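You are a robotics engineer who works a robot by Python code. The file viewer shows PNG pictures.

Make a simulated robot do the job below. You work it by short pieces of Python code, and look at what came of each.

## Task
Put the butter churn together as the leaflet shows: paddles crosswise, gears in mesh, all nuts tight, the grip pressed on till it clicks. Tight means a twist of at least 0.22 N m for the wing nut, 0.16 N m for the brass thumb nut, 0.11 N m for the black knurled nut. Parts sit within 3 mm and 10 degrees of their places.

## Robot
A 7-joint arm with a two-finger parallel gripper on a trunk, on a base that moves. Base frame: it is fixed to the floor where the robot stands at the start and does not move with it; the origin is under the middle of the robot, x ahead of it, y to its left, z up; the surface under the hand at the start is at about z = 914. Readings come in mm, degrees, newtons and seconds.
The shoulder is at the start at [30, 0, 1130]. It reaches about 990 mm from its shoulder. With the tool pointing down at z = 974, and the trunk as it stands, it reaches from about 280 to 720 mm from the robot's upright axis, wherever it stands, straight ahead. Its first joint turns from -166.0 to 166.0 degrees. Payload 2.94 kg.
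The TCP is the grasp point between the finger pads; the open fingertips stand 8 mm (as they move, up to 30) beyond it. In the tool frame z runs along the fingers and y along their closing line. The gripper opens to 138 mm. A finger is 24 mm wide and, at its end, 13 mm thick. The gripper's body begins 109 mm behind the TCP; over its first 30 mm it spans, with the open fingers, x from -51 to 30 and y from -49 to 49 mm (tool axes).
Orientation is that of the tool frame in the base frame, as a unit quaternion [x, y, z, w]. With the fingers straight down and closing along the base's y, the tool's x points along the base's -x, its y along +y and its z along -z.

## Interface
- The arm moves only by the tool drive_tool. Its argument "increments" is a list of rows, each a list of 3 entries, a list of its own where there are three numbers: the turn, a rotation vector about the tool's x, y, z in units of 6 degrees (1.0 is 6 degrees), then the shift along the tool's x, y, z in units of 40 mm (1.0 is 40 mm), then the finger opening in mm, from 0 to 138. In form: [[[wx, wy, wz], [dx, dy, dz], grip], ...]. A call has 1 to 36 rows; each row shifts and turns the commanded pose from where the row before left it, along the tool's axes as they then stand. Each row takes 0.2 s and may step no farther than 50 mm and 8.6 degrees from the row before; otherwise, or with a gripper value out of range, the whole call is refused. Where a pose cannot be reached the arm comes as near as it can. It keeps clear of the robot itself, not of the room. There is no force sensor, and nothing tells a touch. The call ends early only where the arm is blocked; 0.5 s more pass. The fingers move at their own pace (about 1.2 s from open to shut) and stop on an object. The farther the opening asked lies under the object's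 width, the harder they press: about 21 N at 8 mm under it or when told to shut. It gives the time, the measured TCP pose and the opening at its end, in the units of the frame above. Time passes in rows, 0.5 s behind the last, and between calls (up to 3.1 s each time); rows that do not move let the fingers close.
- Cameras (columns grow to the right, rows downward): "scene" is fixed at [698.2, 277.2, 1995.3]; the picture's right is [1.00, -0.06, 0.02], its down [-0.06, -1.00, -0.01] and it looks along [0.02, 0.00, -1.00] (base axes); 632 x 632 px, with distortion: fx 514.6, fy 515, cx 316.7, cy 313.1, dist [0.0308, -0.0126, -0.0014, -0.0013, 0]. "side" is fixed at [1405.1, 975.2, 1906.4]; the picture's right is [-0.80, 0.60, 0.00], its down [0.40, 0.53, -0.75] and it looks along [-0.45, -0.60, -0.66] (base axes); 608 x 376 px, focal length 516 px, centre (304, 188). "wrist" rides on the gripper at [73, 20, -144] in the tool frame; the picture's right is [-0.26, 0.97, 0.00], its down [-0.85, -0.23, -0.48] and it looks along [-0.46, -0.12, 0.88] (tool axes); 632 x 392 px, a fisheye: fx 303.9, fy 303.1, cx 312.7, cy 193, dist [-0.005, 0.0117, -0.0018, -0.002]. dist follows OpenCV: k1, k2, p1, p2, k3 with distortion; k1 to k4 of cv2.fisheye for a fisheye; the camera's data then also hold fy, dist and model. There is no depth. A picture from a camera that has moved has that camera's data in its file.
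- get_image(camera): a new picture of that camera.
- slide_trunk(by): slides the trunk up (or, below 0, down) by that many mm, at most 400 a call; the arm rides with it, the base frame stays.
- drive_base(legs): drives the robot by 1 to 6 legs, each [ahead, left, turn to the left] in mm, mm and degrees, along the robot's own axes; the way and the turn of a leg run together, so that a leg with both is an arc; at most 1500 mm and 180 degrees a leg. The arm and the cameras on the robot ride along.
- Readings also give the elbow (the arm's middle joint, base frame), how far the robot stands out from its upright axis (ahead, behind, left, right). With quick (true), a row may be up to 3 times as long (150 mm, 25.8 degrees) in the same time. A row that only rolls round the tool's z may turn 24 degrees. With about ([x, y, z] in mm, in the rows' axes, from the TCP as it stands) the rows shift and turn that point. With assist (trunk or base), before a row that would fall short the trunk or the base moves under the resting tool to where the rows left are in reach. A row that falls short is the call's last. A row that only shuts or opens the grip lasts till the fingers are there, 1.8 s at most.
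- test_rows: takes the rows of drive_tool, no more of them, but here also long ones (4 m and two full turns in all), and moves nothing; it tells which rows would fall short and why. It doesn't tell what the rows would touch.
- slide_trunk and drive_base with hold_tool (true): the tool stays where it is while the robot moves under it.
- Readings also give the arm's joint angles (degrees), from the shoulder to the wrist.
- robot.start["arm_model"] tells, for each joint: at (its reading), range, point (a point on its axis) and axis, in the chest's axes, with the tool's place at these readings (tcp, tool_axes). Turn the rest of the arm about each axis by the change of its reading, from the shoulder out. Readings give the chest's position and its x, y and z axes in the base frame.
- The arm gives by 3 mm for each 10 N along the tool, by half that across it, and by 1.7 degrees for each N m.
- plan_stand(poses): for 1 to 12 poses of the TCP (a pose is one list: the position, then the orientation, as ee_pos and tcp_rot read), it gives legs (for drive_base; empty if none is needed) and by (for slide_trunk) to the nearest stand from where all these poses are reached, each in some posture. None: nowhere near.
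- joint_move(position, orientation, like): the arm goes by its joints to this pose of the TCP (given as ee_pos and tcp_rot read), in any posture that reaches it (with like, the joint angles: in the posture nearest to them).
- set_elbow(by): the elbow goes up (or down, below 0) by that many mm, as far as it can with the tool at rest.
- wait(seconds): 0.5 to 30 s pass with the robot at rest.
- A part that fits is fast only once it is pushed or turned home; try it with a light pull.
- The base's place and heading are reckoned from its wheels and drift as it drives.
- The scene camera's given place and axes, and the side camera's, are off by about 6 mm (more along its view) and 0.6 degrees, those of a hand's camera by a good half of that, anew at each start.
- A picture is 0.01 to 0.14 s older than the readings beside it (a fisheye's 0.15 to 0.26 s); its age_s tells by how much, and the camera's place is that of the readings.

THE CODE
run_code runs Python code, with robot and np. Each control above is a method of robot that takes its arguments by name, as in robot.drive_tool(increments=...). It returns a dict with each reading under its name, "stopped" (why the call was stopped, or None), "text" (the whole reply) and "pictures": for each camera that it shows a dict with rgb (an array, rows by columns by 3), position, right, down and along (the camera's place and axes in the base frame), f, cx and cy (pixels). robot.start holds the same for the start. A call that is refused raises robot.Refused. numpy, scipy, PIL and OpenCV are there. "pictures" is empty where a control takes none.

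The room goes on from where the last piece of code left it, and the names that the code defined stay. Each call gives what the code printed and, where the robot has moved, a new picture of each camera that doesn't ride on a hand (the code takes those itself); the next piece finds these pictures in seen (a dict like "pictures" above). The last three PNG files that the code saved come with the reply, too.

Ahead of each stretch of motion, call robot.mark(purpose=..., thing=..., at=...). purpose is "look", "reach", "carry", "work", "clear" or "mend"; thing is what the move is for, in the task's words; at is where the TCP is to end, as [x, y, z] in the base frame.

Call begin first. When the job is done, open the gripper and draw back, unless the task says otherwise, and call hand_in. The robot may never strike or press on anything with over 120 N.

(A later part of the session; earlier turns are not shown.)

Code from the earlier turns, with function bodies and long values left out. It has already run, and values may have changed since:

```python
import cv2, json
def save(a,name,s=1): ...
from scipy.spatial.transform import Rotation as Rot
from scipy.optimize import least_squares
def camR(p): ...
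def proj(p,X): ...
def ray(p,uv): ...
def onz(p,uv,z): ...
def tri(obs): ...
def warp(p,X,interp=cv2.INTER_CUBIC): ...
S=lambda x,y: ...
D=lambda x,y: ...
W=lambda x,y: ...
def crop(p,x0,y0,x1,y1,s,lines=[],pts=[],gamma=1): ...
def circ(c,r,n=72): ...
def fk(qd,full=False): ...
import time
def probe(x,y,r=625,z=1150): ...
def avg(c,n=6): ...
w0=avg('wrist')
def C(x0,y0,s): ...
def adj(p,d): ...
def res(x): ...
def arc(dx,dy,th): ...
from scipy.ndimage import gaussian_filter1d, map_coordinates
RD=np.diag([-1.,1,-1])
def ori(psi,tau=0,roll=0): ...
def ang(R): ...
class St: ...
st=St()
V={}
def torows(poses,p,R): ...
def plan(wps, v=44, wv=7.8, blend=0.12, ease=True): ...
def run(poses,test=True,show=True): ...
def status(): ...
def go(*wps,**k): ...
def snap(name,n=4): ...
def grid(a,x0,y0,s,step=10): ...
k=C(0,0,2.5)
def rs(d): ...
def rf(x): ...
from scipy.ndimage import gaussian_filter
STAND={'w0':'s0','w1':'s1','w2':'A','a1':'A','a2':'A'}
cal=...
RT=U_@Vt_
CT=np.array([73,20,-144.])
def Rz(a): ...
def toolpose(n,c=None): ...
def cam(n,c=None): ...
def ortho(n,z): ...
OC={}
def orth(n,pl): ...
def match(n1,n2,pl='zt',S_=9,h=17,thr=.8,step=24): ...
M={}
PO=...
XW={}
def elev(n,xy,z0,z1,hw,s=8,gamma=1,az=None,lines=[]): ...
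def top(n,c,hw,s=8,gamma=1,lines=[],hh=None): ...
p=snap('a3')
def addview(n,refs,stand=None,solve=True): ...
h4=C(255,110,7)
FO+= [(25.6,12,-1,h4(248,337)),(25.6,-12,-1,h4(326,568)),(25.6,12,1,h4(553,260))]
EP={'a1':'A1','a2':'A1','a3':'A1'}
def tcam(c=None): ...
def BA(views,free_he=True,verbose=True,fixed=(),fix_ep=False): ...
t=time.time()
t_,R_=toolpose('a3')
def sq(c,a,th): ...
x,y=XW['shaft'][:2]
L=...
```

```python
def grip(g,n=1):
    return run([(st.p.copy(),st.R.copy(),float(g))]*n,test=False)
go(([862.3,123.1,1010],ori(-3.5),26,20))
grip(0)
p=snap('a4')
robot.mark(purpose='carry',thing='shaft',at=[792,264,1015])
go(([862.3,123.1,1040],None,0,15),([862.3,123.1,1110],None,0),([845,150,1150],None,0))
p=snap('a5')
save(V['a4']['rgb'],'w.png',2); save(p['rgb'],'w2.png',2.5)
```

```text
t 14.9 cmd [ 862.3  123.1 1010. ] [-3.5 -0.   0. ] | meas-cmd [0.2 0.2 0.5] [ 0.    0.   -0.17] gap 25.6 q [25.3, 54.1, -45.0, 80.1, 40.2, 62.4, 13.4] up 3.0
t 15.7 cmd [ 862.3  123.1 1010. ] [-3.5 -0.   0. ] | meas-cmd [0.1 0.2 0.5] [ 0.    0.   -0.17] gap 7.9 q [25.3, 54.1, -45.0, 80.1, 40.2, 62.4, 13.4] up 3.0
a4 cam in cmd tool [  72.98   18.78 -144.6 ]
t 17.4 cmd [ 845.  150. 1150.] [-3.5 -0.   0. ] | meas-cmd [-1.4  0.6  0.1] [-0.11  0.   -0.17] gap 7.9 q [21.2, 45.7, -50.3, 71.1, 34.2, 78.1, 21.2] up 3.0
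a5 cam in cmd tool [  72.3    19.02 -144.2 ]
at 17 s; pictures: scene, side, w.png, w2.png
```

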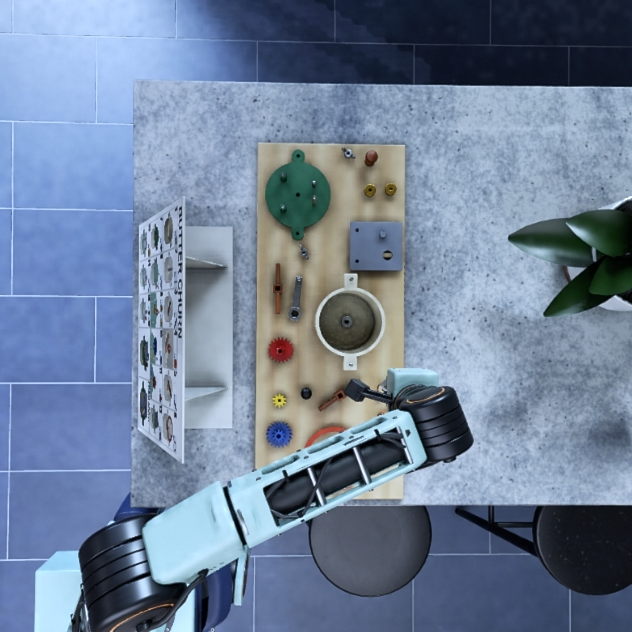

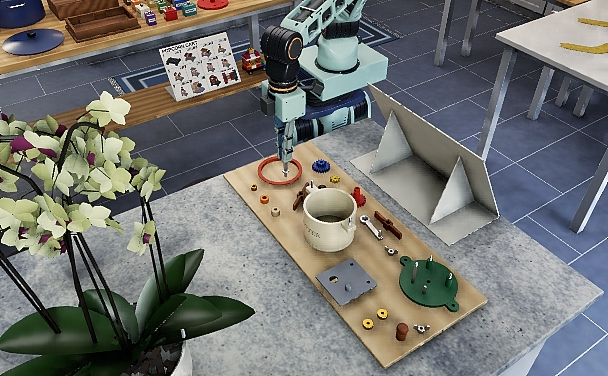

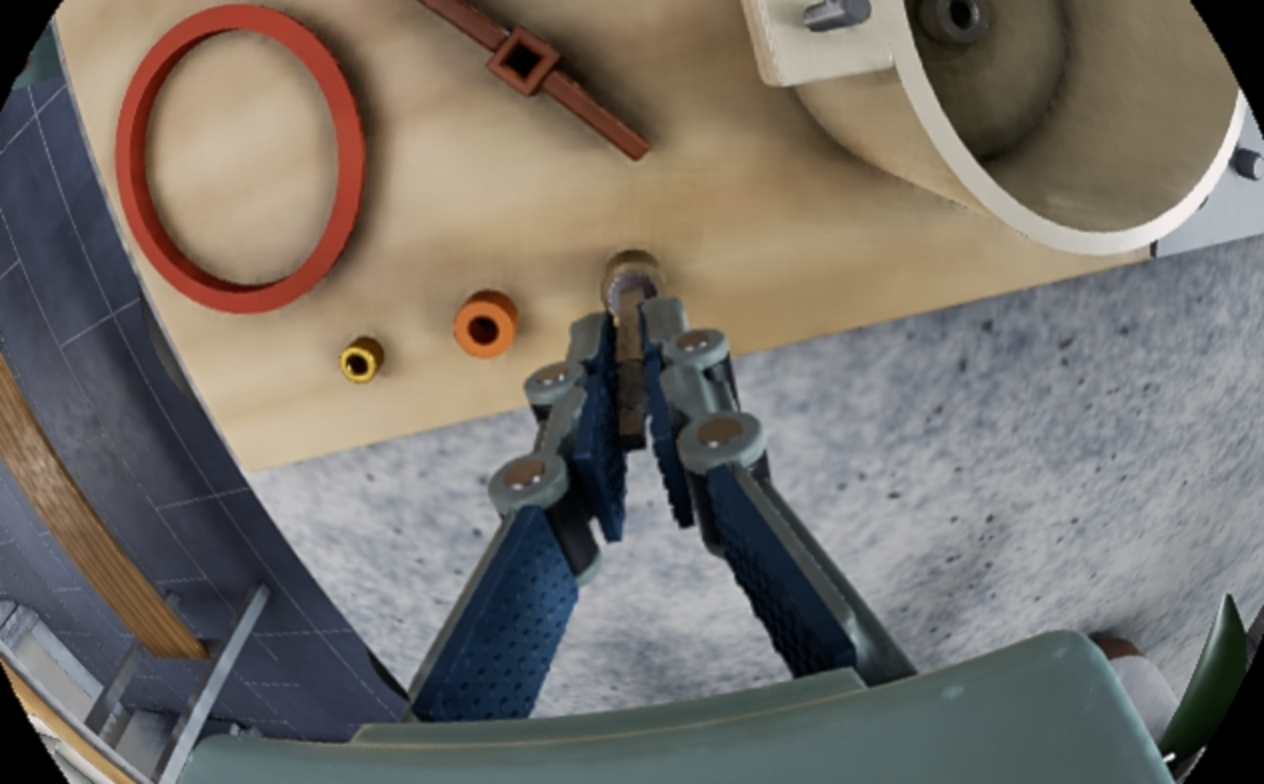

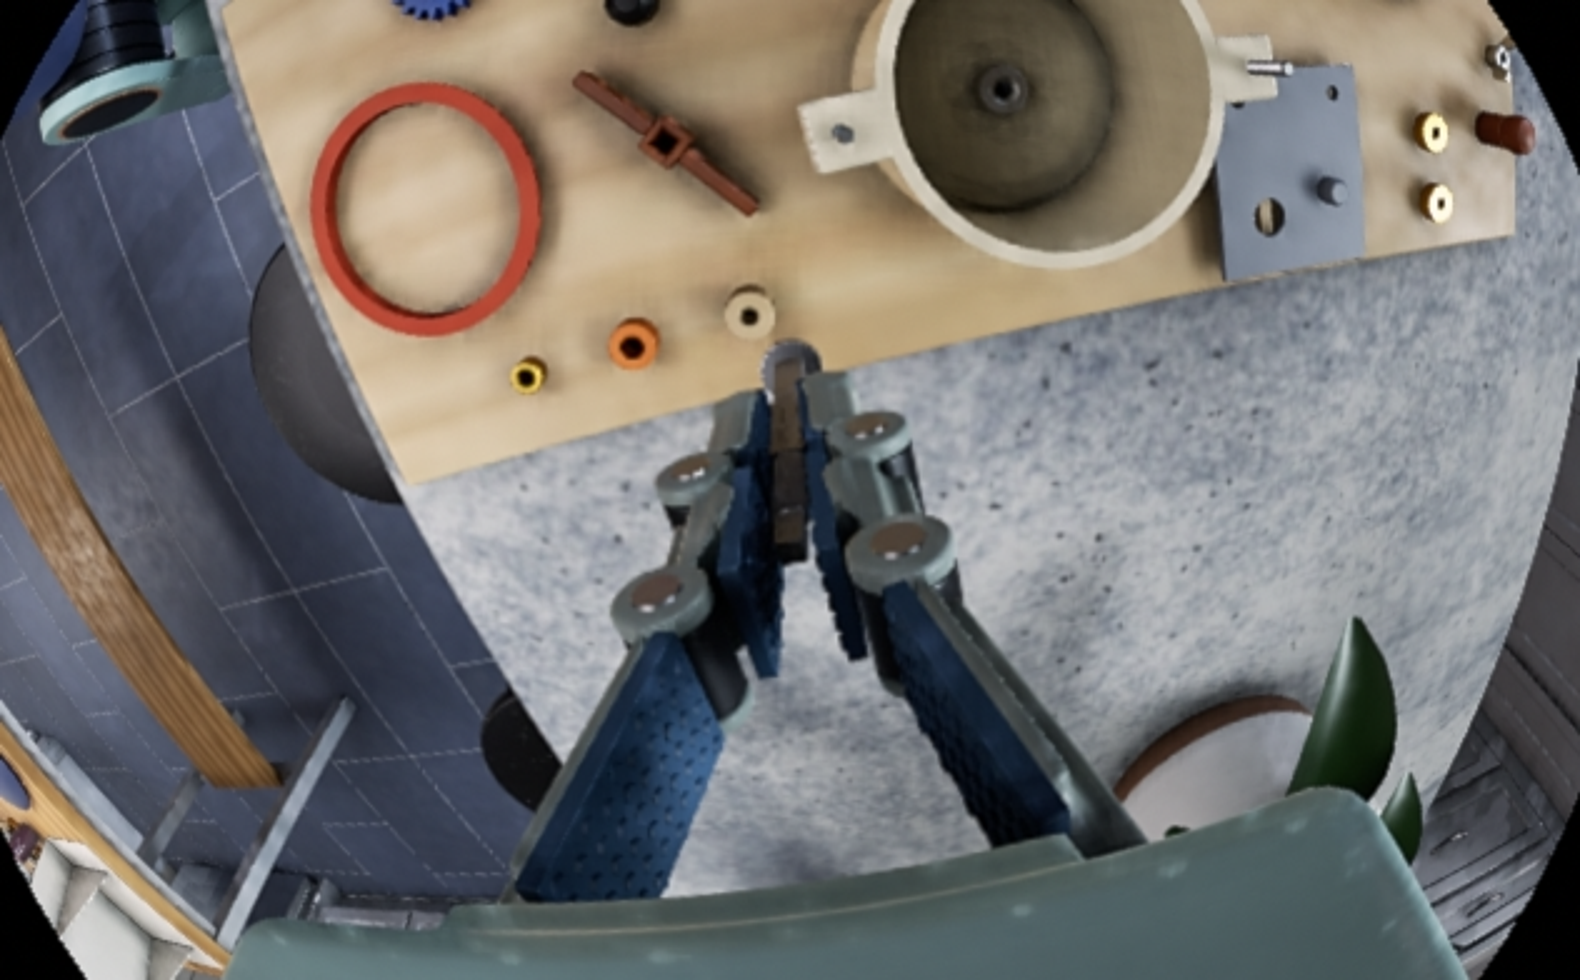

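```python
def addview(n,refs,solve=True):
    STAND[n]=st.stand; EP[n]=st.ep
    for r_ in refs:
        m=match(r_,n,'zt',S_=10,thr=.75)
        if len(m)>=4: M[r_,n,'zt']=m
    print(n,{r_:len(M.get((r_,n,'zt'),[])) for r_ in refs},end=' ')
    if solve: BA([n],free_he=False,fixed=refs,verbose=False,fix_ep=True)
    OC.pop((n,'zt'),None)
for n in['a4','a5']: addview(n,['sc','a1','a2','a3'])
def lin(p):
    if '_lin' not in p: p['_lin']=(p['rgb'].astype(np.float32)/255)**1.6*255
    return p['_lin']
def efit(views,model,x0,prior=None,rad=(3,2,1.2),mask=None,minG=4,show=True):
    cs=[cam(v) if isinstance(v,str) else v for v in views]; x=np.array(x0,float); x00=x.copy()
    prior=np.full(len(x),10.) if prior is None else np.array(prior,float)
    ims=[gaussian_filter((p['rgb'].astype(np.float32)/255)**1.5*255,(.5,.5,0)) for p in cs]
    for R_ in rad:
        obs=[]
        for vi,p in enumerate(cs):
            for ci,cv_ in enumerate(model(x,p)):
                cv_,sel=cv_ if isinstance(cv_,tuple) else (cv_,None)
                uv=proj(p,cv_); tg=np.gradient(uv,axis=0); ds=np.linalg.norm(tg,axis=1); tg/=ds[:,None]+1e-9; nr=np.stack([tg[:,1],-tg[:,0]],-1)
                s=np.arange(-R_-.25,R_+.3,.125); Pp=uv[:,None]+s[None,:,None]*nr[:,None]
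                def smp(Q): return np.stack([map_coordinates(ims[vi][...,c],[Q[...,1],Q[...,0]],order=1,mode='nearest') for c in range(3)],-1)
                G=np.linalg.norm(smp(Pp+.5*nr[:,None])-smp(Pp-.5*nr[:,None]),axis=-1); G=gaussian_filter1d(G,2,axis=1)
                j=(G*np.exp(-.5*(s/(1.5*R_))**2)).argmax(1); ar=np.arange(len(uv))
                for it in range(6):
                    jj=np.clip(j,1,len(s)-2); j=np.where(G[ar,jj+1]>G[ar,jj],jj+1,np.where(G[ar,jj-1]>G[ar,jj],jj-1,jj))
                ok=(j>0)&(j<len(s)-1)&(G[ar,j]>minG)&(uv[:,0]>2)&(uv[:,1]>2)&(uv[:,0]<p['rgb'].shape[1]-3)&(uv[:,1]<p['rgb'].shape[0]-3)
                if sel is not None: ok&=sel
                if mask is not None: ok&=mask(vi,uv)
                if ok.sum(): obs.append((vi,ci,np.where(ok)[0],(uv+s[j][:,None]*nr)[ok],nr[ok],np.sqrt(np.minimum(ds[ok]/2,1))))
        def res(x,det=False):
            ms=[model(x,p) for p in cs]; r=[(x-x00)/prior*.3]
            for vi,ci,idx,e,nr,w in obs:
                c=ms[vi][ci]; c=c[0] if isinstance(c,tuple) else c
                d=((proj(cs[vi],c[idx])-e)*nr).sum(1)
                if det: print('  v%d c%d n%d med %.2f mad %.2f'%(vi,ci,len(idx),np.median(d),np.median(np.abs(d))),end=';')
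                r.append(np.sign(d)*np.sqrt(np.log1p((d/.35)**2))*.35*w)
            return np.concatenate(r)
        o=least_squares(res,x,method='lm'); x=o.x
    if show: res(x,True); print(); print('fit',x,'+-',.25*np.sqrt(np.diag(np.linalg.inv(o.jac.T@o.jac))))
    return x
def far(c,r,p,n=72,lim=0.0):
    L=circ(c,r,n); d=np.array(c[:2])-p['position'][:2]; d/=np.linalg.norm(d)
    return L,((L[:,:2]-c[:2])@d/r>lim)
def near(c,r,p,n=72,lim=0.0):
    L=circ(c,r,n); d=np.array(c[:2])-p['position'][:2]; d/=np.linalg.norm(d)
    return L,((L[:,:2]-c[:2])@d/r<-lim)
def crockm(x,p): return [circ(x[:3],x[3],200),circ(x[:3],x[4],200)]
xc=efit(['a1','a2','a3','a4','a5'],crockm,[792,264,1026.5,62,68],rad=(4,3,2,1.2))
save(np.vstack([np.hstack([top(n,xc[:3],100,3,lines=crockm(xc,0)) for n in['a1','a2','a5']]),np.hstack([top(n,[xc[0],xc[1],941],25,12,gamma=.6) for n in['a1','a3','a5']])]),'w.png')
```

```text
a4 {'sc': 111, 'a1': 77, 'a2': 53, 'a3': 104} a4 true-cmd [ 1.31 -0.77 -0.28] [-0.05 -0.19 -0.19]
a5 {'sc': 158, 'a1': 76, 'a2': 58, 'a3': 109} a5 true-cmd [ 0.83 -1.18 -1.72] [-0.14 -0.34 -0.12]
  v0 c0 n164 med -0.17 mad 0.25;  v0 c1 n165 med -0.04 mad 0.20;  v1 c0 n201 med -0.17 mad 0.21;  v1 c1 n178 med 0.08 mad 0.29;  v2 c0 n105 med -0.04 mad 0.19;  v2 c1 n96 med -0.05 mad 0.17;  v3 c0 n90 med 0.08 mad 0.18;  v3 c1 n84 med 0.06 mad 0.18;  v4 c0 n136 med 0.07 mad 0.09;  v4 c1 n119 med -0.04 mad 0.08;
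fit [ 792.64  265.03 1025.5    59.69   65.82] +- [0.02 0.04 0.05 0.02 0.02]
at 17 s; pictures: w.png
```

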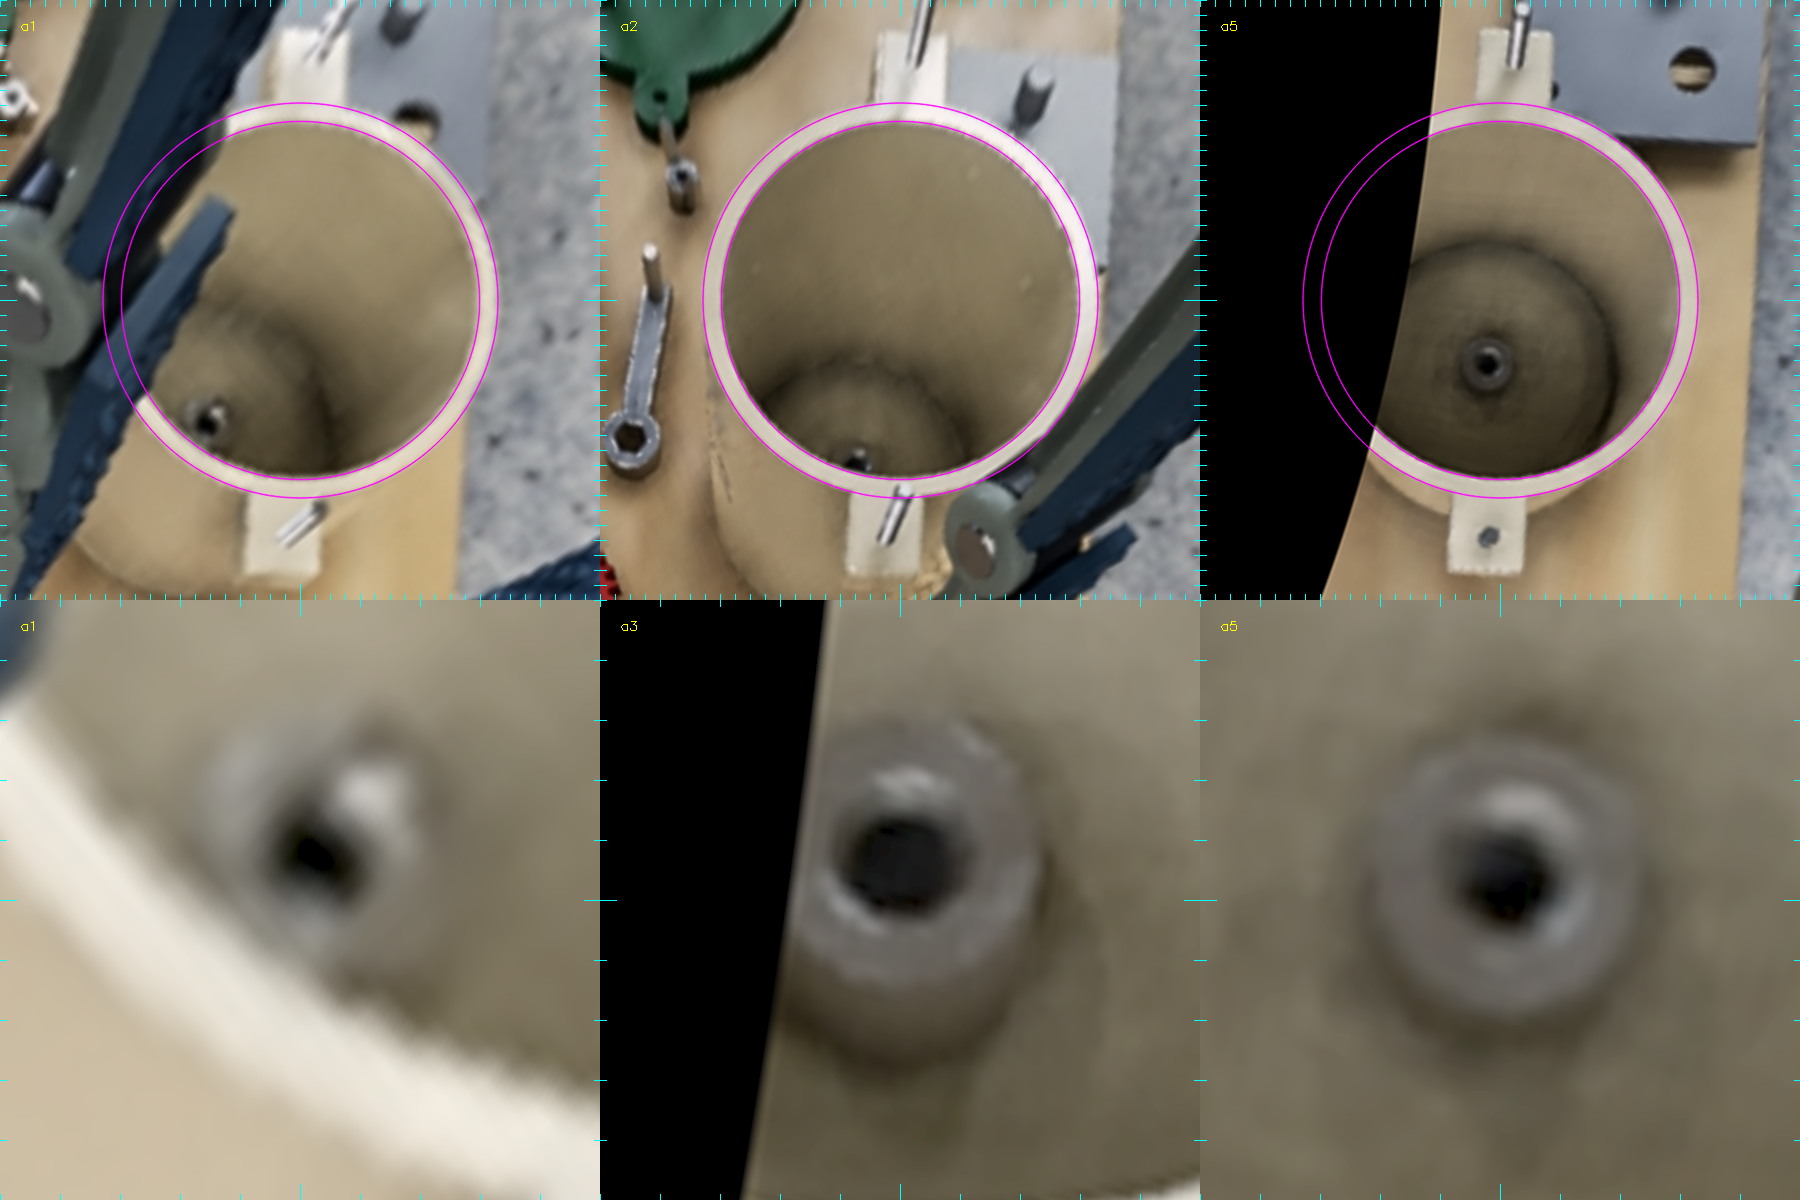

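```python
def edges(p,curves,R_,minG=4,mask=None):
    if '_im' not in p: p['_im']=gaussian_filter((p['rgb'].astype(np.float32)/255)**1.5*255,(.5,.5,0))
    im=p['_im']; obs=[]
    for ci,cv_ in enumerate(curves):
        cv_,sel=cv_ if isinstance(cv_,tuple) else (cv_,None)
        uv=proj(p,cv_); tg=np.gradient(uv,axis=0); ds=np.linalg.norm(tg,axis=1); tg/=ds[:,None]+1e-9; nr=np.stack([tg[:,1],-tg[:,0]],-1)
        s=np.arange(-R_-.25,R_+.3,.125); Pp=uv[:,None]+s[None,:,None]*nr[:,None]
        def smp(Q): return np.stack([map_coordinates(im[...,c],[Q[...,1],Q[...,0]],order=1,mode='nearest') for c in range(3)],-1)
        G=np.linalg.norm(smp(Pp+.5*nr[:,None])-smp(Pp-.5*nr[:,None]),axis=-1); G=gaussian_filter1d(G,2,axis=1)
        j=(G*np.exp(-.5*(s/(1.5*R_))**2)).argmax(1); ar=np.arange(len(uv))
        for it in range(6):
            jj=np.clip(j,1,len(s)-2); j=np.where(G[ar,jj+1]>G[ar,jj],jj+1,np.where(G[ar,jj-1]>G[ar,jj],jj-1,jj))
        ok=(j>0)&(j<len(s)-1)&(G[ar,j]>minG)&(uv[:,0]>2)&(uv[:,1]>2)&(uv[:,0]<p['rgb'].shape[1]-3)&(uv[:,1]<p['rgb'].shape[0]-3)
        if p.get('model')=='fisheye': ok&=np.hypot(uv[:,0]-p['cx'],uv[:,1]-p['cy'])<305
        if sel is not None: ok&=sel
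        if mask is not None: ok&=mask(uv)
        if ok.sum()>2: obs.append((ci,np.where(ok)[0],(uv+s[j][:,None]*nr)[ok],nr[ok],np.sqrt(np.minimum(ds[ok]/2,1))))
    return obs
def seg(a,b,n=20,t0=0,t1=1): return np.array(a,float)+np.linspace(t0,t1,n)[:,None]*(np.array(b,float)-np.array(a,float))
def boardm(x,p):
    Q=Rz(x[3]); c=lambda u,v:x[:3]+Q@[u*x[4],v*x[5],0]
    L=[seg(c(1,-1),c(1,1),60,.02,.98),seg(c(-1,1),c(1,1),20,.05,.95),seg(c(-1,-1),c(-1,1),50,.02,.98),seg(c(-1,-1),c(1,-1),24,.05,.95)]
    d=Q.T@(p['position']-x[:3]); vis=[d[0]<x[4],d[1]<x[5],d[0]>-x[4],d[1]>-x[5]]
    return [(l,np.full(len(l),v)) for l,v in zip(L,vis)]
def ringm(x,p): return [far(x[:3],x[3],p,90,-.1),near(x[:3],x[4],p,90,-.1)]
def crockm(x,p): return [circ(x[:3],x[3],100),circ(x[:3],x[4],100)]
print(XW['bFL'],XW['bBL'],XW['bFR'],XW['bBR'])
NV=['a1','a2','a3','a4','a5']
xb=efit(NV+['sc'],boardm,[760.5,268.5,923.5,-3.45,154,367.5],rad=(4,3,2,1.2))
print(onz(cam('a5'),k(428,208),935))
xr=efit(NV+['sc'],ringm,[*onz(cam('a5'),k(428,208),935),66,55],rad=(4,3,2,1.2))
save(np.hstack([top(n,xr[:3],80,4,lines=[circ(xr[:3],xr[3]),circ(xr[:3],xr[4])]) for n in['a1','a2','a4']]),'w.png')
save(np.vstack([elev(n,xr[:2],870,1000,80,5) for n in['sd','w2']]),'w2.png')
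```

```text
[628.47 645.7  923.07] [935.03 627.65 924.88] [584.86 -89.1  922.91] [ 893.27 -107.24  922.01]
  v0 c0 n52 med -0.12 mad 0.30;  v0 c1 n12 med -0.29 mad 0.29;  v0 c2 n42 med -0.19 mad 0.19;  v0 c3 n16 med 0.07 mad 0.07;  v1 c0 n48 med -0.19 mad 0.43;  v1 c1 n17 med -0.16 mad 0.29;  v1 c2 n25 med 0.07 mad 0.07;  v1 c3 n12 med 0.00 mad 0.07;  v2 c0 n49 med -0.05 mad 0.30;  v2 c3 n22 med -0.20 mad 0.20;  v3 c0 n46 med 0.20 mad 0.31;  v3 c3 n20 med 0.11 mad 0.19;  v4 c0 n58 med -0.06 mad 0.30;  v4 c1 n7 med -0.04 mad 0.08;  v4 c3 n24 med -0.06 mad 0.06;  v5 c0 n60 med -0.04 mad 0.17;  v5 c1 n20 med 0.06 mad 0.18;  v5 c2 n50 med 0.18 mad 0.19;  v5 c3 n24 med 0.20 mad 0.20;
fit [760.52 269.5  923.96  -3.37 153.92 368.78] +- [0.03 0.06 0.11 0.01 0.04 0.1 ]
[753.92  -8.11 935.  ]
  v0 c0 n49 med -0.04 mad 0.08;  v0 c1 n48 med 0.17 mad 0.18;  v1 c0 n32 med -0.15 mad 0.16;  v1 c1 n34 med 0.17 mad 0.17;  v2 c0 n48 med -0.05 mad 0.10;  v2 c1 n47 med -0.08 mad 0.19;  v3 c0 n48 med 0.06 mad 0.08;  v3 c1 n48 med -0.06 mad 0.15;  v4 c0 n47 med 0.07 mad 0.08;  v4 c1 n46 med -0.07 mad 0.19;  v5 c0 n48 med 0.21 mad 0.21;  v5 c1 n46 med -0.19 mad 0.19;
fit [753.13 -14.71 936.25  65.55  55.86] +- [0.02 0.05 0.09 0.04 0.03]
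at 17 s; pictures: w.png, w2.png
```

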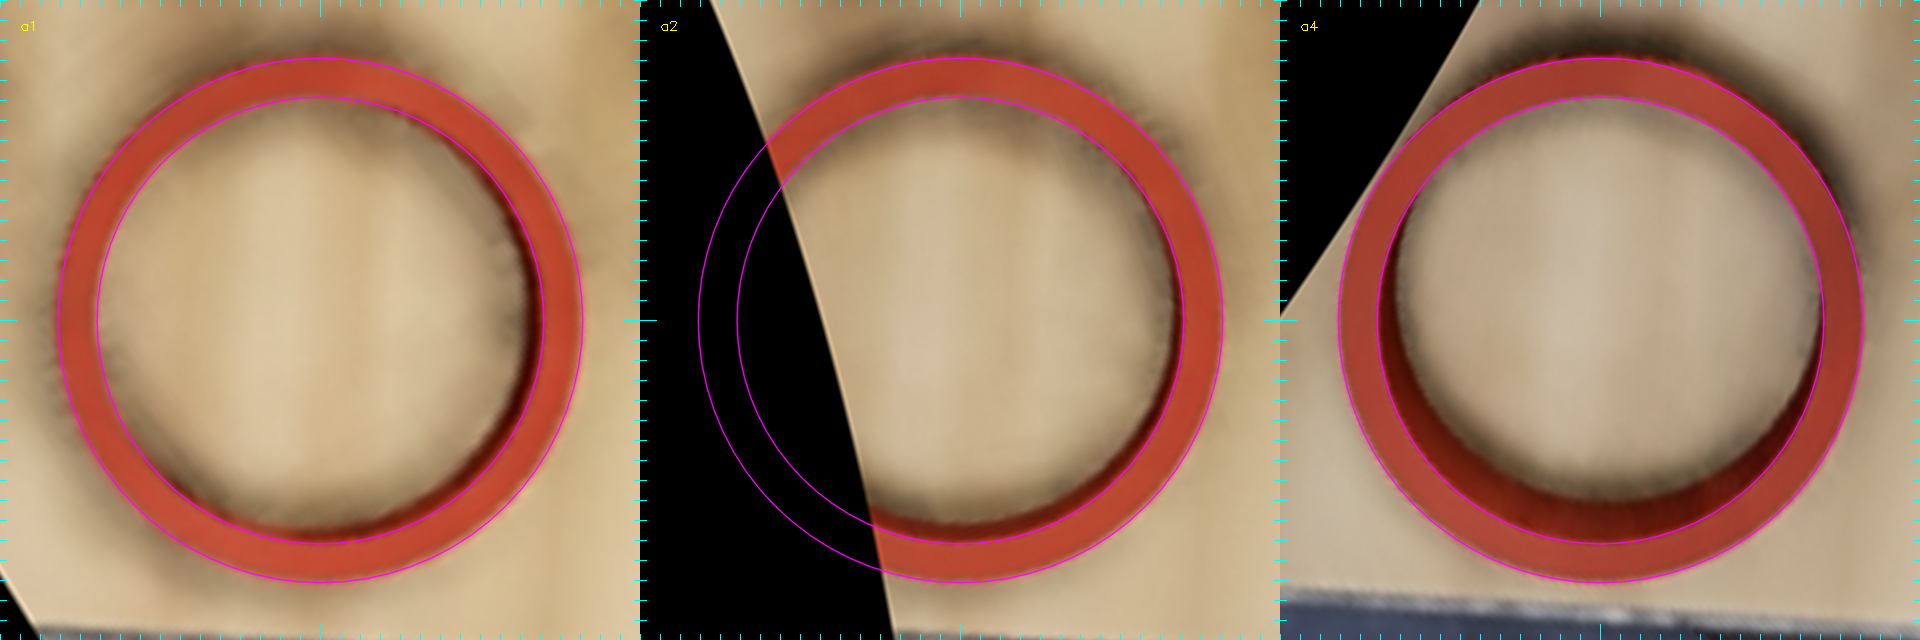

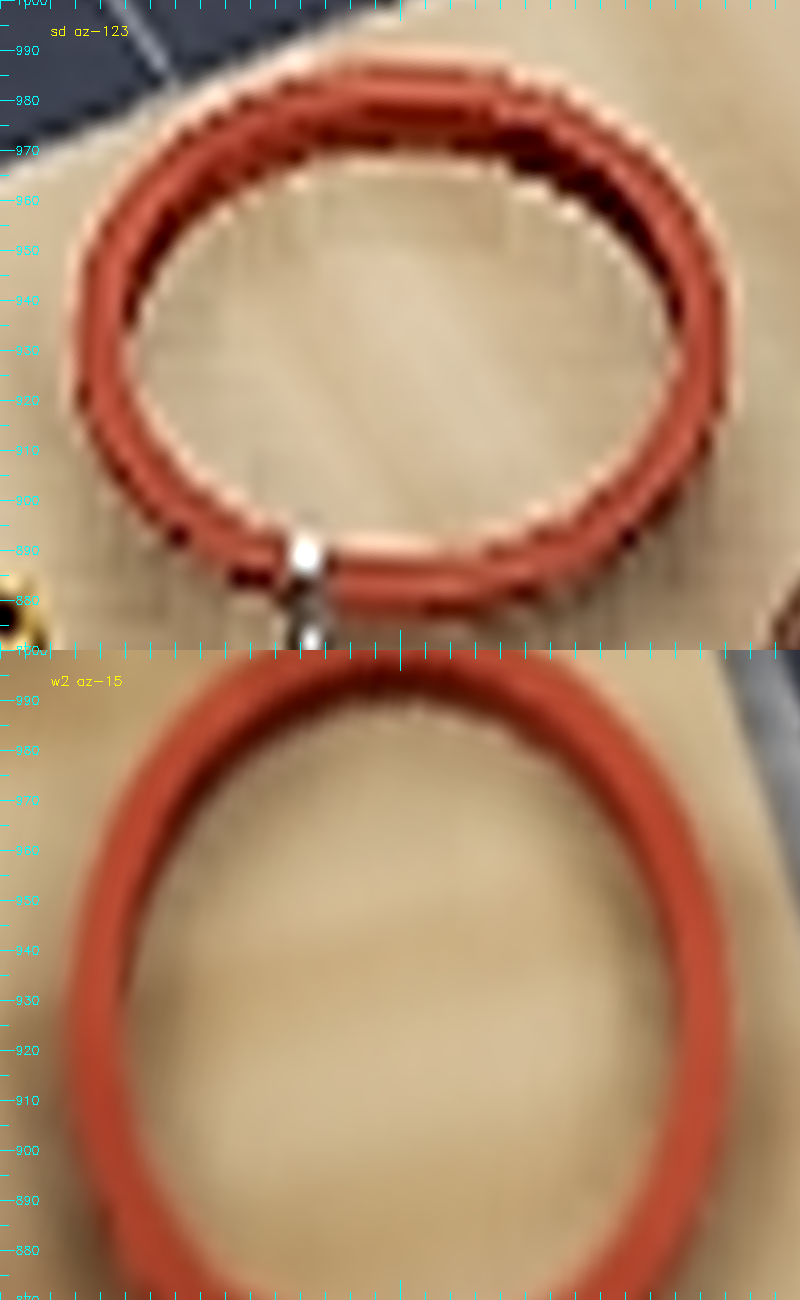

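```python
OBJ={'crock':crockm,'board':boardm,'ring':ringm}; cal['o']={'crock':xc,'board':xb,'ring':xr}; EO={}
OW={'crock':1,'board':.5,'ring':1}
def getedges(n,objs,R_=1.5):
    p=cam(n)
    for o_ in objs:
        EO[n,o_]=edges(p,OBJ[o_](cal['o'][o_],p),R_)
    for k_ in('_im',):
        if k_ in p: V[n][k_]=p[k_]
def BA(views,free_he=True,verbose=True,fixed=(),fix_ep=False,fobj=None):
    views=[v for v in views if v not in fixed]; allv=set(views)|set(fixed)
    stands=sorted({STAND[v] for v in views if v in STAND}-{'A'}-{STAND[v] for v in fixed if v in STAND})
    if fix_ep: stands=[]
    eps=[] if fix_ep else sorted({EP[v] for v in views if v in EP}-{EP[v] for v in fixed if v in EP})
    Ms={k_:m for k_,m in M.items() if k_[0] in allv and k_[1] in allv and (k_[0] in views or k_[1] in views)}
    if fobj is None: fobj=sorted({o_ for (v,o_) in EO if v in views}) if free_he else []
    Es={k_:e for k_,e in EO.items() if e and (k_[0] in views or (k_[0] in allv and k_[1] in fobj))}
    pn={}
    for v in allv:
        for n in PO.get(v,{}): pn.setdefault(n,[]).append(v)
    pn={n:vs for n,vs in pn.items() if len(vs)>1 and any(v in views for v in vs)}
    def unpack(x):
        c=dict(cal); c['d']=dict(cal['d']); c['stand']=dict(cal['stand']); c['o']=dict(cal['o']); c['ep']={}; i=0
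        if free_he: c['he']=x[:6]; c['zt']=x[6]; c['fing']=x[7:12]; i=12
        for s in stands: c['stand'][s]=x[i:i+3]; i+=3
        for s in eps: c['ep'][s]=x[i:i+6]; i+=6
        for s in fobj: n=len(cal['o'][s]); c['o'][s]=x[i:i+n]; i+=n
        for v in views: c['d'][v]=x[i:i+6]; i+=6
        return c
    def epx(e,p,R):
        Q=Rot.from_rotvec(np.radians(e[3:])).as_matrix(); o=np.array([780,200,1100.]); return Q@(p-o)+o+e[:3],Q@R
    x0=np.concatenate(([cal['he'],[cal['zt']],cal['fing']] if free_he else [])+[cal['stand'][s] for s in stands]+[np.zeros(6) for s in eps]+[cal['o'][s] for s in fobj]+[cal['d'].get(v,np.zeros(6)) for v in views])
    rob=lambda e:(np.sign(e)*np.sqrt(np.log1p(e**2/4)*4)).ravel()
    cache={}
    def memo(key,sig,fn):
        if key in cache and cache[key][0]==sig: return cache[key][1]
        v=fn()
        if key not in cache or res.base: cache[key]=(sig,v)
        return v
    def res(x,det=False):
        res.base=res.last is None or (x!=res.last).sum()>2
        if res.base: res.last=x.copy()
        if det: cache.clear()
        c=unpack(x); r=[]
        sg={v:np.concatenate([c['d'].get(v,np.zeros(6))]+([c['he'],c['stand'][STAND[v]]] if v in STAND else [])).tobytes() for v in allv}
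        cs={v:memo(('c',v),sg[v],lambda:cam(v,c)) for v in allv}
        if free_he:
            f=c['fing']; r+=[c['he'][:3]/2.5,c['he'][3:]/.3,[(c['zt']-914)/2,(f[0]-8)/.5,(f[2]-30)/.7,(f[3]-12)/.5,f[4]/.7]]
            def ff():
                p=tcam(c); return np.array([proj(p,[np.sign(xx)*f[3],s*(g/2+f[4]),f[0] if g>100 else f[1] if g>40 else f[2]])-uv for g,xx,s,uv in FO])/.35
            r.append(memo('f',x[:12].tobytes(),ff))
        for s in eps: r+=[c['ep'][s][:3]/30,c['ep'][s][3:5]/.15,c['ep'][s][5:]/2]
        for s in fobj: r.append((c['o'][s]-cal['o'][s])/5)
        for v in views:
            d=c['d'][v]; r+=[d[:3]/.9,d[3:]/.13] if v in STAND else [d[:3]/8,d[3:]/.8]
            if v in EP:
                e=c['ep'].get(EP[v],np.zeros(6))
                def ff():
                    t_,R_=toolpose(v,c); p_,Q_=epx(e,*V[v]['cmd'])
                    return np.r_[rob((t_-p_)/.45),rob(np.degrees(Rot.from_matrix(R_@Q_.T).as_rotvec())/.1)]
                r.append(memo(('e',v),sg[v]+e.tobytes(),ff))
        for (n1,n2,pl),m in Ms.items():
            def ff():
                e=(onz(cs[n1],m[:,:2],c[pl])-onz(cs[n2],m[:,2:4],c[pl]))[:,:2]
                if det and np.median(np.abs(e))>.2: print(n1,n2,pl,len(m),'mean',e.mean(0),'mad',np.median(np.abs(e),0))
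                return rob(e/m[:,4:5]*1.5)*min(1,np.sqrt(25/len(m)))
            r.append(memo((n1,n2,pl),sg[n1]+sg[n2]+np.float64(c[pl]).tobytes(),ff))
        for (v,o_),ob_ in Es.items():
            def ff():
                ms=OBJ[o_](c['o'][o_],cs[v]); out=[]
                for ci,idx,e,nr,w in ob_:
                    cu=ms[ci]; cu=cu[0] if isinstance(cu,tuple) else cu
                    d=((proj(cs[v],cu[idx])-e)*nr).sum(1); out.append(rob(d/.15)*w*.45*OW.get(o_,1))
                    if det and len(d)>10: print('%s.%s%d %.2f'%(v,o_,ci,np.median(np.abs(d))),end='; ')
                return np.concatenate(out)
            r.append(memo((v,o_),sg[v]+c['o'][o_].tobytes(),ff))
        if pn:
            RY={v:memo(('r',v),sg[v],lambda:dict(zip(PO[v],ray(cs[v],np.array(list(PO[v].values())))))) for v in allv if PO.get(v)}
            for n,vs in pn.items():
                def ff():
                    d=np.array([RY[v][n] for v in vs]); o_=np.array([cs[v]['position'] for v in vs]); f=np.array([cs[v]['f'] for v in vs])
                    Mx=np.eye(3)-d[:,:,None]*d[:,None,:]; X=np.linalg.solve(Mx.sum(0),np.einsum('nij,nj->i',Mx,o_))
                    w=f/np.linalg.norm(X-o_,axis=1); Mw=Mx*(w**2)[:,None,None]; X=np.linalg.solve(Mw.sum(0),np.einsum('nij,nj->i',Mw,o_))
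                    if det: XW[n]=X
                    return rob(np.einsum('nij,nj->ni',Mx,X-o_)*w[:,None]/.5)
                r.append(memo(('p',n),b''.join(sg[v] for v in vs),ff))
        return np.concatenate([np.ravel(a) for a in r])
    res.last=None
    def jac(x):
        res.last=None; f0=res(x); J=np.zeros((len(f0),len(x)))
        for i in range(len(x)):
            y=x.copy(); y[i]+=1e-4; J[:,i]=(res(y)-f0)/1e-4
        return J
    o=least_squares(res,x0,jac=jac,x_scale=1.0,method='lm',xtol=1e-7,ftol=1e-5)
    sd_=np.sqrt(np.diag(np.linalg.inv(o.jac.T@o.jac)))
    if verbose: res(o.x,True); print('cost',o.cost,len(o.fun))
    cal.update(unpack(o.x))
    for s in eps:
        e=cal['ep'][s]; print('epoch',s,e)
        for v in EP:
            if EP[v]==s: V[v]['cmd']=epx(e,*V[v]['cmd'])
        if st.ep==s: st.p,st.R=epx(e,st.p,st.R)
    if free_he: print('he',cal['he'],'+-',sd_[:6],'zt',cal['zt'],sd_[6])
    for s in stands: print(s,cal['stand'][s])
    for s in fobj: print(s,cal['o'][s])
    for v in views:
        if v in EP:
            t_,R_=toolpose(v); print(v,'true-cmd',t_-V[v]['cmd'][0],np.degrees(Rot.from_matrix(R_@V[v]['cmd'][1].T).as_rotvec()))
ALL=['sc','sd','w0','w1','w2']+NV
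for it in range(2):
    for n in NV: getedges(n,['crock','board','ring'])
    for n in['w0','w2','sc']: getedges(n,['crock','ring'])
    t=time.time(); BA(ALL,verbose=it==1); print(time.time()-t)
OC.clear()
```

```text
epoch A1 [ 0.25 -0.52  0.26 -0.06 -0.01 -0.11]
he [ 0.22 -1.85  4.05  0.31  0.04 -0.15] +- [0.23 0.18 0.54 0.04 0.04 0.07] zt 914.1183721408769 0.7548527996477989
s0 [2.9  1.91 0.27]
s1 [2.51 0.46 0.06]
board [760.36 270.1  924.1   -3.4  154.08 369.69]
crock [ 792.4   264.96 1026.     59.67   65.83]
ring [752.69 -14.77 936.7   65.64  55.82]
a1 true-cmd [-0.08  0.26 -0.05] [-0.14  0.15  0.12]
a2 true-cmd [-0.74 -0.16  0.14] [0.13 0.1  0.29]
a3 true-cmd [-0.23  0.77  0.46] [ 0.04  0.02 -0.04]
a4 true-cmd [ 0.81 -0.09 -0.05] [-0.   -0.12 -0.11]
a5 true-cmd [ 0.34 -0.68 -1.51] [-0.08 -0.28 -0.02]
7.197612285614014
a1.crock0 0.12; a1.crock1 0.24; a1.board0 0.37; a1.board1 0.10; a1.board2 0.13; a1.board3 0.10; a1.ring0 0.12; a1.ring1 0.14; a2.crock0 0.12; a2.crock1 0.13; a2.board0 0.37; a2.board1 0.11; a2.board2 0.11; a2.board3 0.10; a2.ring0 0.12; a2.ring1 0.11; a3.crock0 0.13; a3.crock1 0.13; a3.board0 0.26; a3.board3 0.14; a3.ring0 0.11; a3.ring1 0.13; a4.crock0 0.13; a4.crock1 0.13; a4.board0 0.26; a4.board3 0.25; a4.ring0 0.10; a4.ring1 0.12; a5.crock0 0.12; a5.crock1 0.12; a5.board0 0.37; a5.board3 0.12; a5.ring0 0.13; a5.ring1 0.13; w0.crock0 0.13; w0.crock1 0.14; w0.ring0 0.12; w0.ring1 0.12; w2.crock0 0.13; w2.crock1 0.24; w2.ring0 0.13; w2.ring1 0.11; sc.crock0 0.12; sc.crock1 0.12; sc.ring0 0.13; sc.ring1 0.24; cost 500.6330438719477 6573
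epoch A1 [-0.01  0.01 -0.01 -0.01 -0.   -0.  ]
he [ 0.23 -1.86  4.02  0.31  0.04 -0.15] +- [0.23 0.18 0.54 0.04 0.04 0.07] zt 914.1371195269205 0.7549541823453415
s0 [2.9  1.9  0.27]
s1 [2.5  0.47 0.06]
board [760.34 270.17 924.07  -3.4  154.09 369.82]
crock [ 792.38  264.96 1026.03   59.66   65.82]
ring [752.67 -14.77 936.65  65.67  55.8 ]
a1 true-cmd [-0.08  0.25 -0.04] [-0.13  0.15  0.12]
a2 true-cmd [-0.74 -0.17  0.13] [0.14 0.1  0.3 ]
a3 true-cmd [-0.23  0.78  0.46] [ 0.05  0.03 -0.04]
a4 true-cmd [ 0.8  -0.08 -0.06] [ 0.01 -0.12 -0.11]
a5 true-cmd [ 0.33 -0.69 -1.51] [-0.07 -0.27 -0.02]
4.2416346073150635
at 17 s; pictures: none, as the robot has not moved
```

```python
rr=robot.get_image(camera='wrist'); print(rr['text'],rr['pictures']['wrist']['age_s'],V['a5']['age_s'])
p=snap('a6'); addview('a6',['sc','a1','a2','a3'],solve=False)
cal['d']['a6']=cal['d']['a5'].copy()
for R_ in(3,1.5): getedges('a6',['crock','board','ring'],R_); BA(['a6'],free_he=False,fixed=['sc','a1','a2','a3'],verbose=False,fix_ep=True)
print(np.abs(V['a6']['rgb'].astype(float)-V['a5']['rgb']).mean(), V['a6']['position'],V['a5']['position'])
```

```text
taken 0.215 0.215
a6 cam in cmd tool [  72.46   19.26 -143.92]
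a6 {'sc': 161, 'a1': 77, 'a2': 59, 'a3': 110} a6 true-cmd [ 0.33 -0.68 -1.5 ] [-0.08 -0.27 -0.03]
a6 true-cmd [ 0.33 -0.69 -1.5 ] [-0.07 -0.27 -0.02]
1.656750516662361 [ 774.   173.4 1294.2] [ 774.   173.4 1294.2]
at 17 s; pictures: none, as the robot has not moved
```

```python
REF=['sc','a1','a2','a3']; OBJS=['crock','board','ring']
def reg(n,objs=None,init=True):
    STAND[n]=st.stand; EP[n]=st.ep
    if init:
        cal['d'][n]=np.zeros(6); t_,R_=toolpose(n); p_,Q_=V[n]['cmd']; Z=Rz(cal['stand'][st.stand][2])
        cal['d'][n]=np.r_[Z.T@(p_-t_),Z.T@np.degrees(Rot.from_matrix(Q_@R_.T).as_rotvec())]
    addview(n,REF,solve=False)
    import io,contextlib
    with contextlib.redirect_stdout(io.StringIO()):
        getedges(n,objs or OBJS,3); BA([n],free_he=False,fixed=REF,verbose=False,fix_ep=True)
    getedges(n,objs or OBJS,1.5); BA([n],free_he=False,fixed=REF,verbose=False,fix_ep=True)
st.last=robot.wait(seconds=.5); status()
p=snap('a7'); reg('a7')
```

```text
t 17.9 cmd [ 845.14  149.43 1150.32] [-3.61  0.02 -0.07] | meas-cmd [-1.34  1.27 -0.72] [ 0.07  0.01 -0.06] gap 7.9 q [21.3, 45.7, -50.3, 71.2, 34.2, 78.0, 21.2] up 3.0
a7 cam in cmd tool [  72.26   19.17 -143.42]
a7 {'sc': 161, 'a1': 77, 'a2': 58, 'a3': 111} a7 true-cmd [ 0.51  0.03 -0.84] [ 0.03 -0.11 -0.09]
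at 18 s; pictures: scene, side
```

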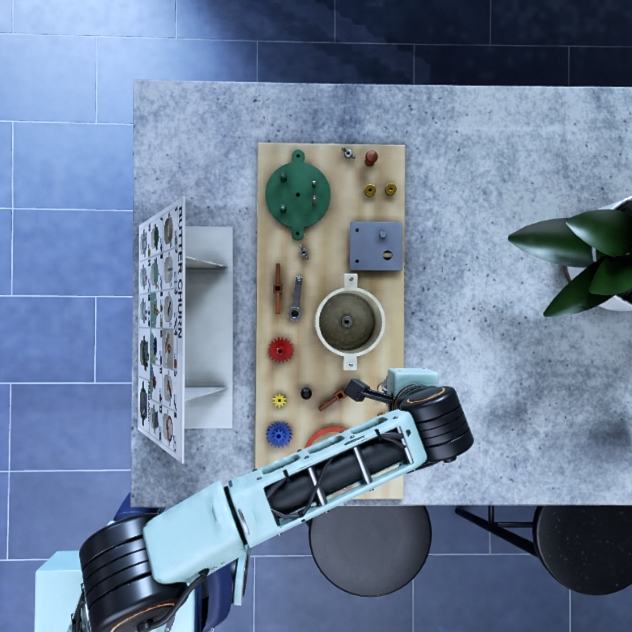

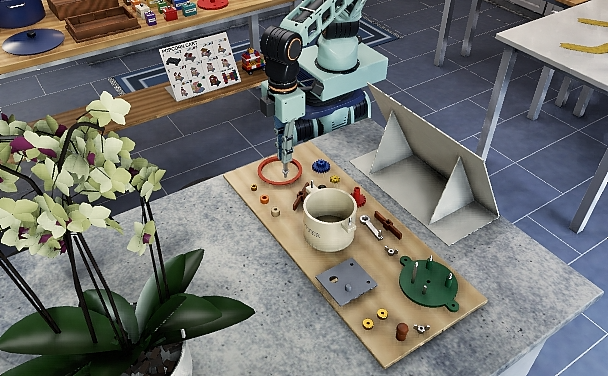

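```python
def inhand(n):
    # camera in a hand frame whose axes are level when the tool points down (x forward, z up, origin TCP)
    p=dict(V[n]); t=tcam(); p['position']=RD@t['position']; p['right'],p['down'],p['along']=camR(t)@RD; return p
def holderm(x,p): return [circ(x[:3],x[3],40)]
xh=efit(['a7'],holderm,[862.2,123,941,4.3],prior=[5,5,.01,5])
xh2=efit(['a7'],holderm,[862.2,123,941,12],prior=[5,5,.01,5])
xbe=efit(['a3','a4','a7'],lambda x,p:[far(x[:3],x[3],p,60,-.2)],[792.4,265,947,11],minG=2)
xbe2=efit(['a3','a4','a7'],holderm,[792.4,265,946,4.4],minG=2)
for n in['a3','a4']:
    t_,R_=toolpose(n); print(n,'shaft in hand',RD@R_.T@(XW['shaft']-t_),RD@R_.T@(np.r_[XW['shaft'][:2],945]-t_))
def shaftL(x,y,z,th=0): return [sq([x,y,z-34.5],8,th),sq([x,y,z-94],8,th),circ([x,y,z-94],9),sq([x,y,z],4.4,th),circ([x,y,z-11],3.8)]
L=shaftL(-.7,0,29.4)
save(np.hstack([crop(inhand(n),290,120,345,235,9,lines=L,gamma=.7) for n in['a4','a7']]+[crop(inhand('a7'),290,120,345,235,9,gamma=.7)]),'w2.png')
V['sd1']=avg('side',3); save(elev('sd1',[845,149.5],1040,1160,30,8),'d.png')
```

```text
v0 c0 n41 med -0.05 mad 0.07;
fit [862.22 122.56 941.     4.5 ] +- [0.13 0.14 0.01 0.1 ]
  v0 c0 n41 med -0.05 mad 0.17;
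fit [862.05 123.03 941.    11.57] +- [0.09 0.09 0.01 0.06]
  v0 c0 n20 med -0.18 mad 0.39;  v1 c0 n13 med 0.08 mad 0.16;  v2 c0 n31 med 0.03 mad 0.36;
fit [790.95 265.44 947.05  12.46] +- [0.12 0.44 0.75 0.12]
  v0 c0 n38 med 0.06 mad 0.32;  v1 c0 n26 med -0.11 mad 0.33;  v2 c0 n40 med 0.09 mad 0.25;
fit [792.8  264.8  947.99   5.02] +- [0.09 0.27 0.52 0.05]
a3 shaft in hand [-0.23  0.55 -1.54] [ -0.19   0.73 -95.64]
a4 shaft in hand [-1.03  0.64 28.8 ] [ -1.25   0.73 -65.3 ]
side noise 1.082196776836259
at 18 s; pictures: w2.png, d.png
```

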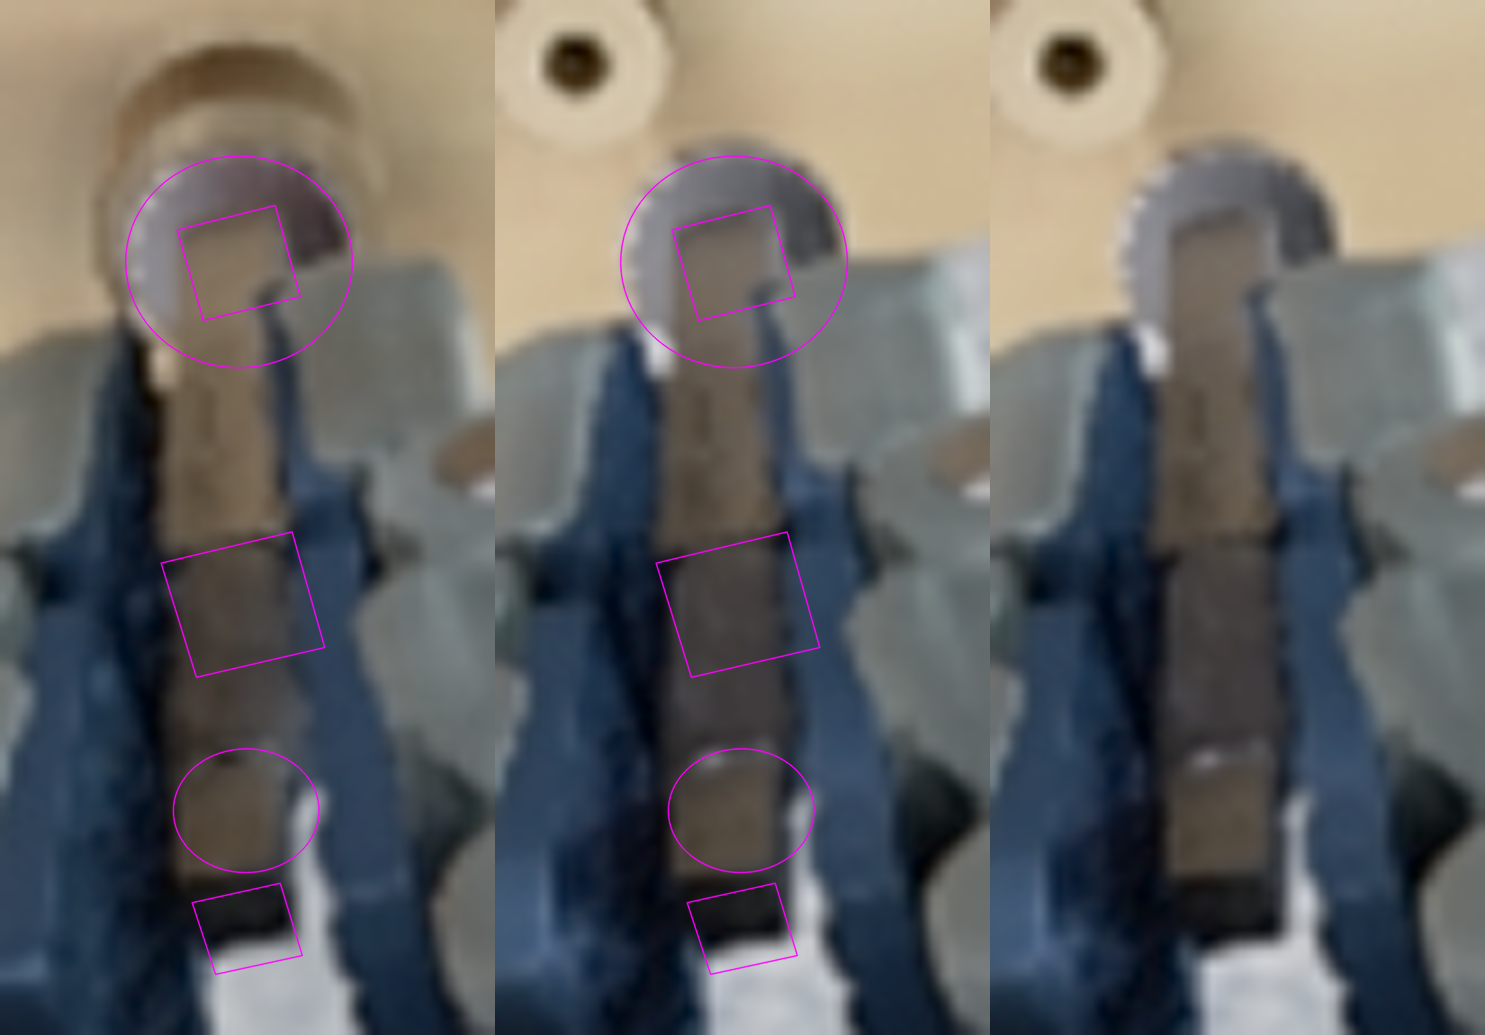

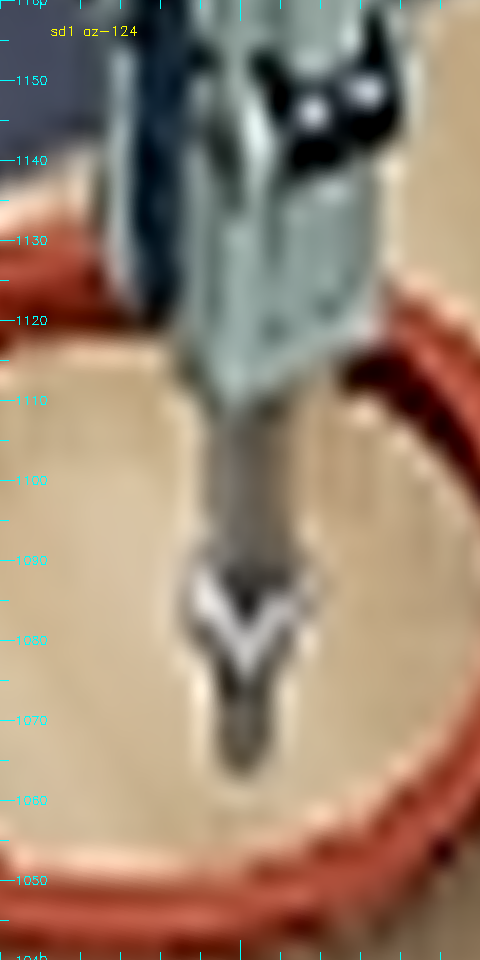

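```python
def go(*wps,settle=False,**k):
    ps=plan(list(wps),**k)
    if settle:
        a=ps[-2] if len(ps)>1 else (st.p,st.R,st.g); b=ps[-1]
        mid=(a[0]+.8*(b[0]-a[0]),a[1]@Rot.from_rotvec(.8*Rot.from_matrix(a[1].T@b[1]).as_rotvec()).as_matrix(),b[2])
        ps=ps[:-1]+[mid,b,b]
    return run(ps)
robot.mark(purpose='carry',thing='shaft',at=[793.7,265.2,1017])
go(([806,240,1148],ori(-3.5)),([793.7,265.2,1125],),([793.7,265.2,1039],None,None,35),settle=True)
p=snap('a8'); reg('a8')
t_,R_=toolpose('a8'); print('tip',t_+R_@RD@[-1.3,-.3,-85])
cx,cy=cal['o']['crock'][:2]
save(p['rgb'],'w.png',2); save(crop(cam('a8'),280,105,350,180,12,gamma=.6,lines=[circ([cx,cy,948],11.5),circ([cx,cy,948],4.5),(circ(t_+R_@RD@[-1.3,-.3,-65],9),(0,255,0))]),'w2.png')
```

```text
t 19.8 cmd [ 793.7  265.2 1039. ] [-3.5 -0.   0. ] | meas-cmd [-1.3 -0.2 -0.7] [ 0.23 -0.01  0.29] gap 7.9 q [15.3, 57.9, -45.0, 65.8, 39.5, 70.6, 31.7] up 3.0
a8 cam in cmd tool [  73.41   19.15 -144.5 ]
a8 {'sc': 128, 'a1': 58, 'a2': 45, 'a3': 67} a8 true-cmd [ 0.23 -0.5   0.37] [ 0.17 -0.17  0.28]
tip [792.87 264.73 954.36]
at 20 s; pictures: scene, side, w.png, w2.png
```

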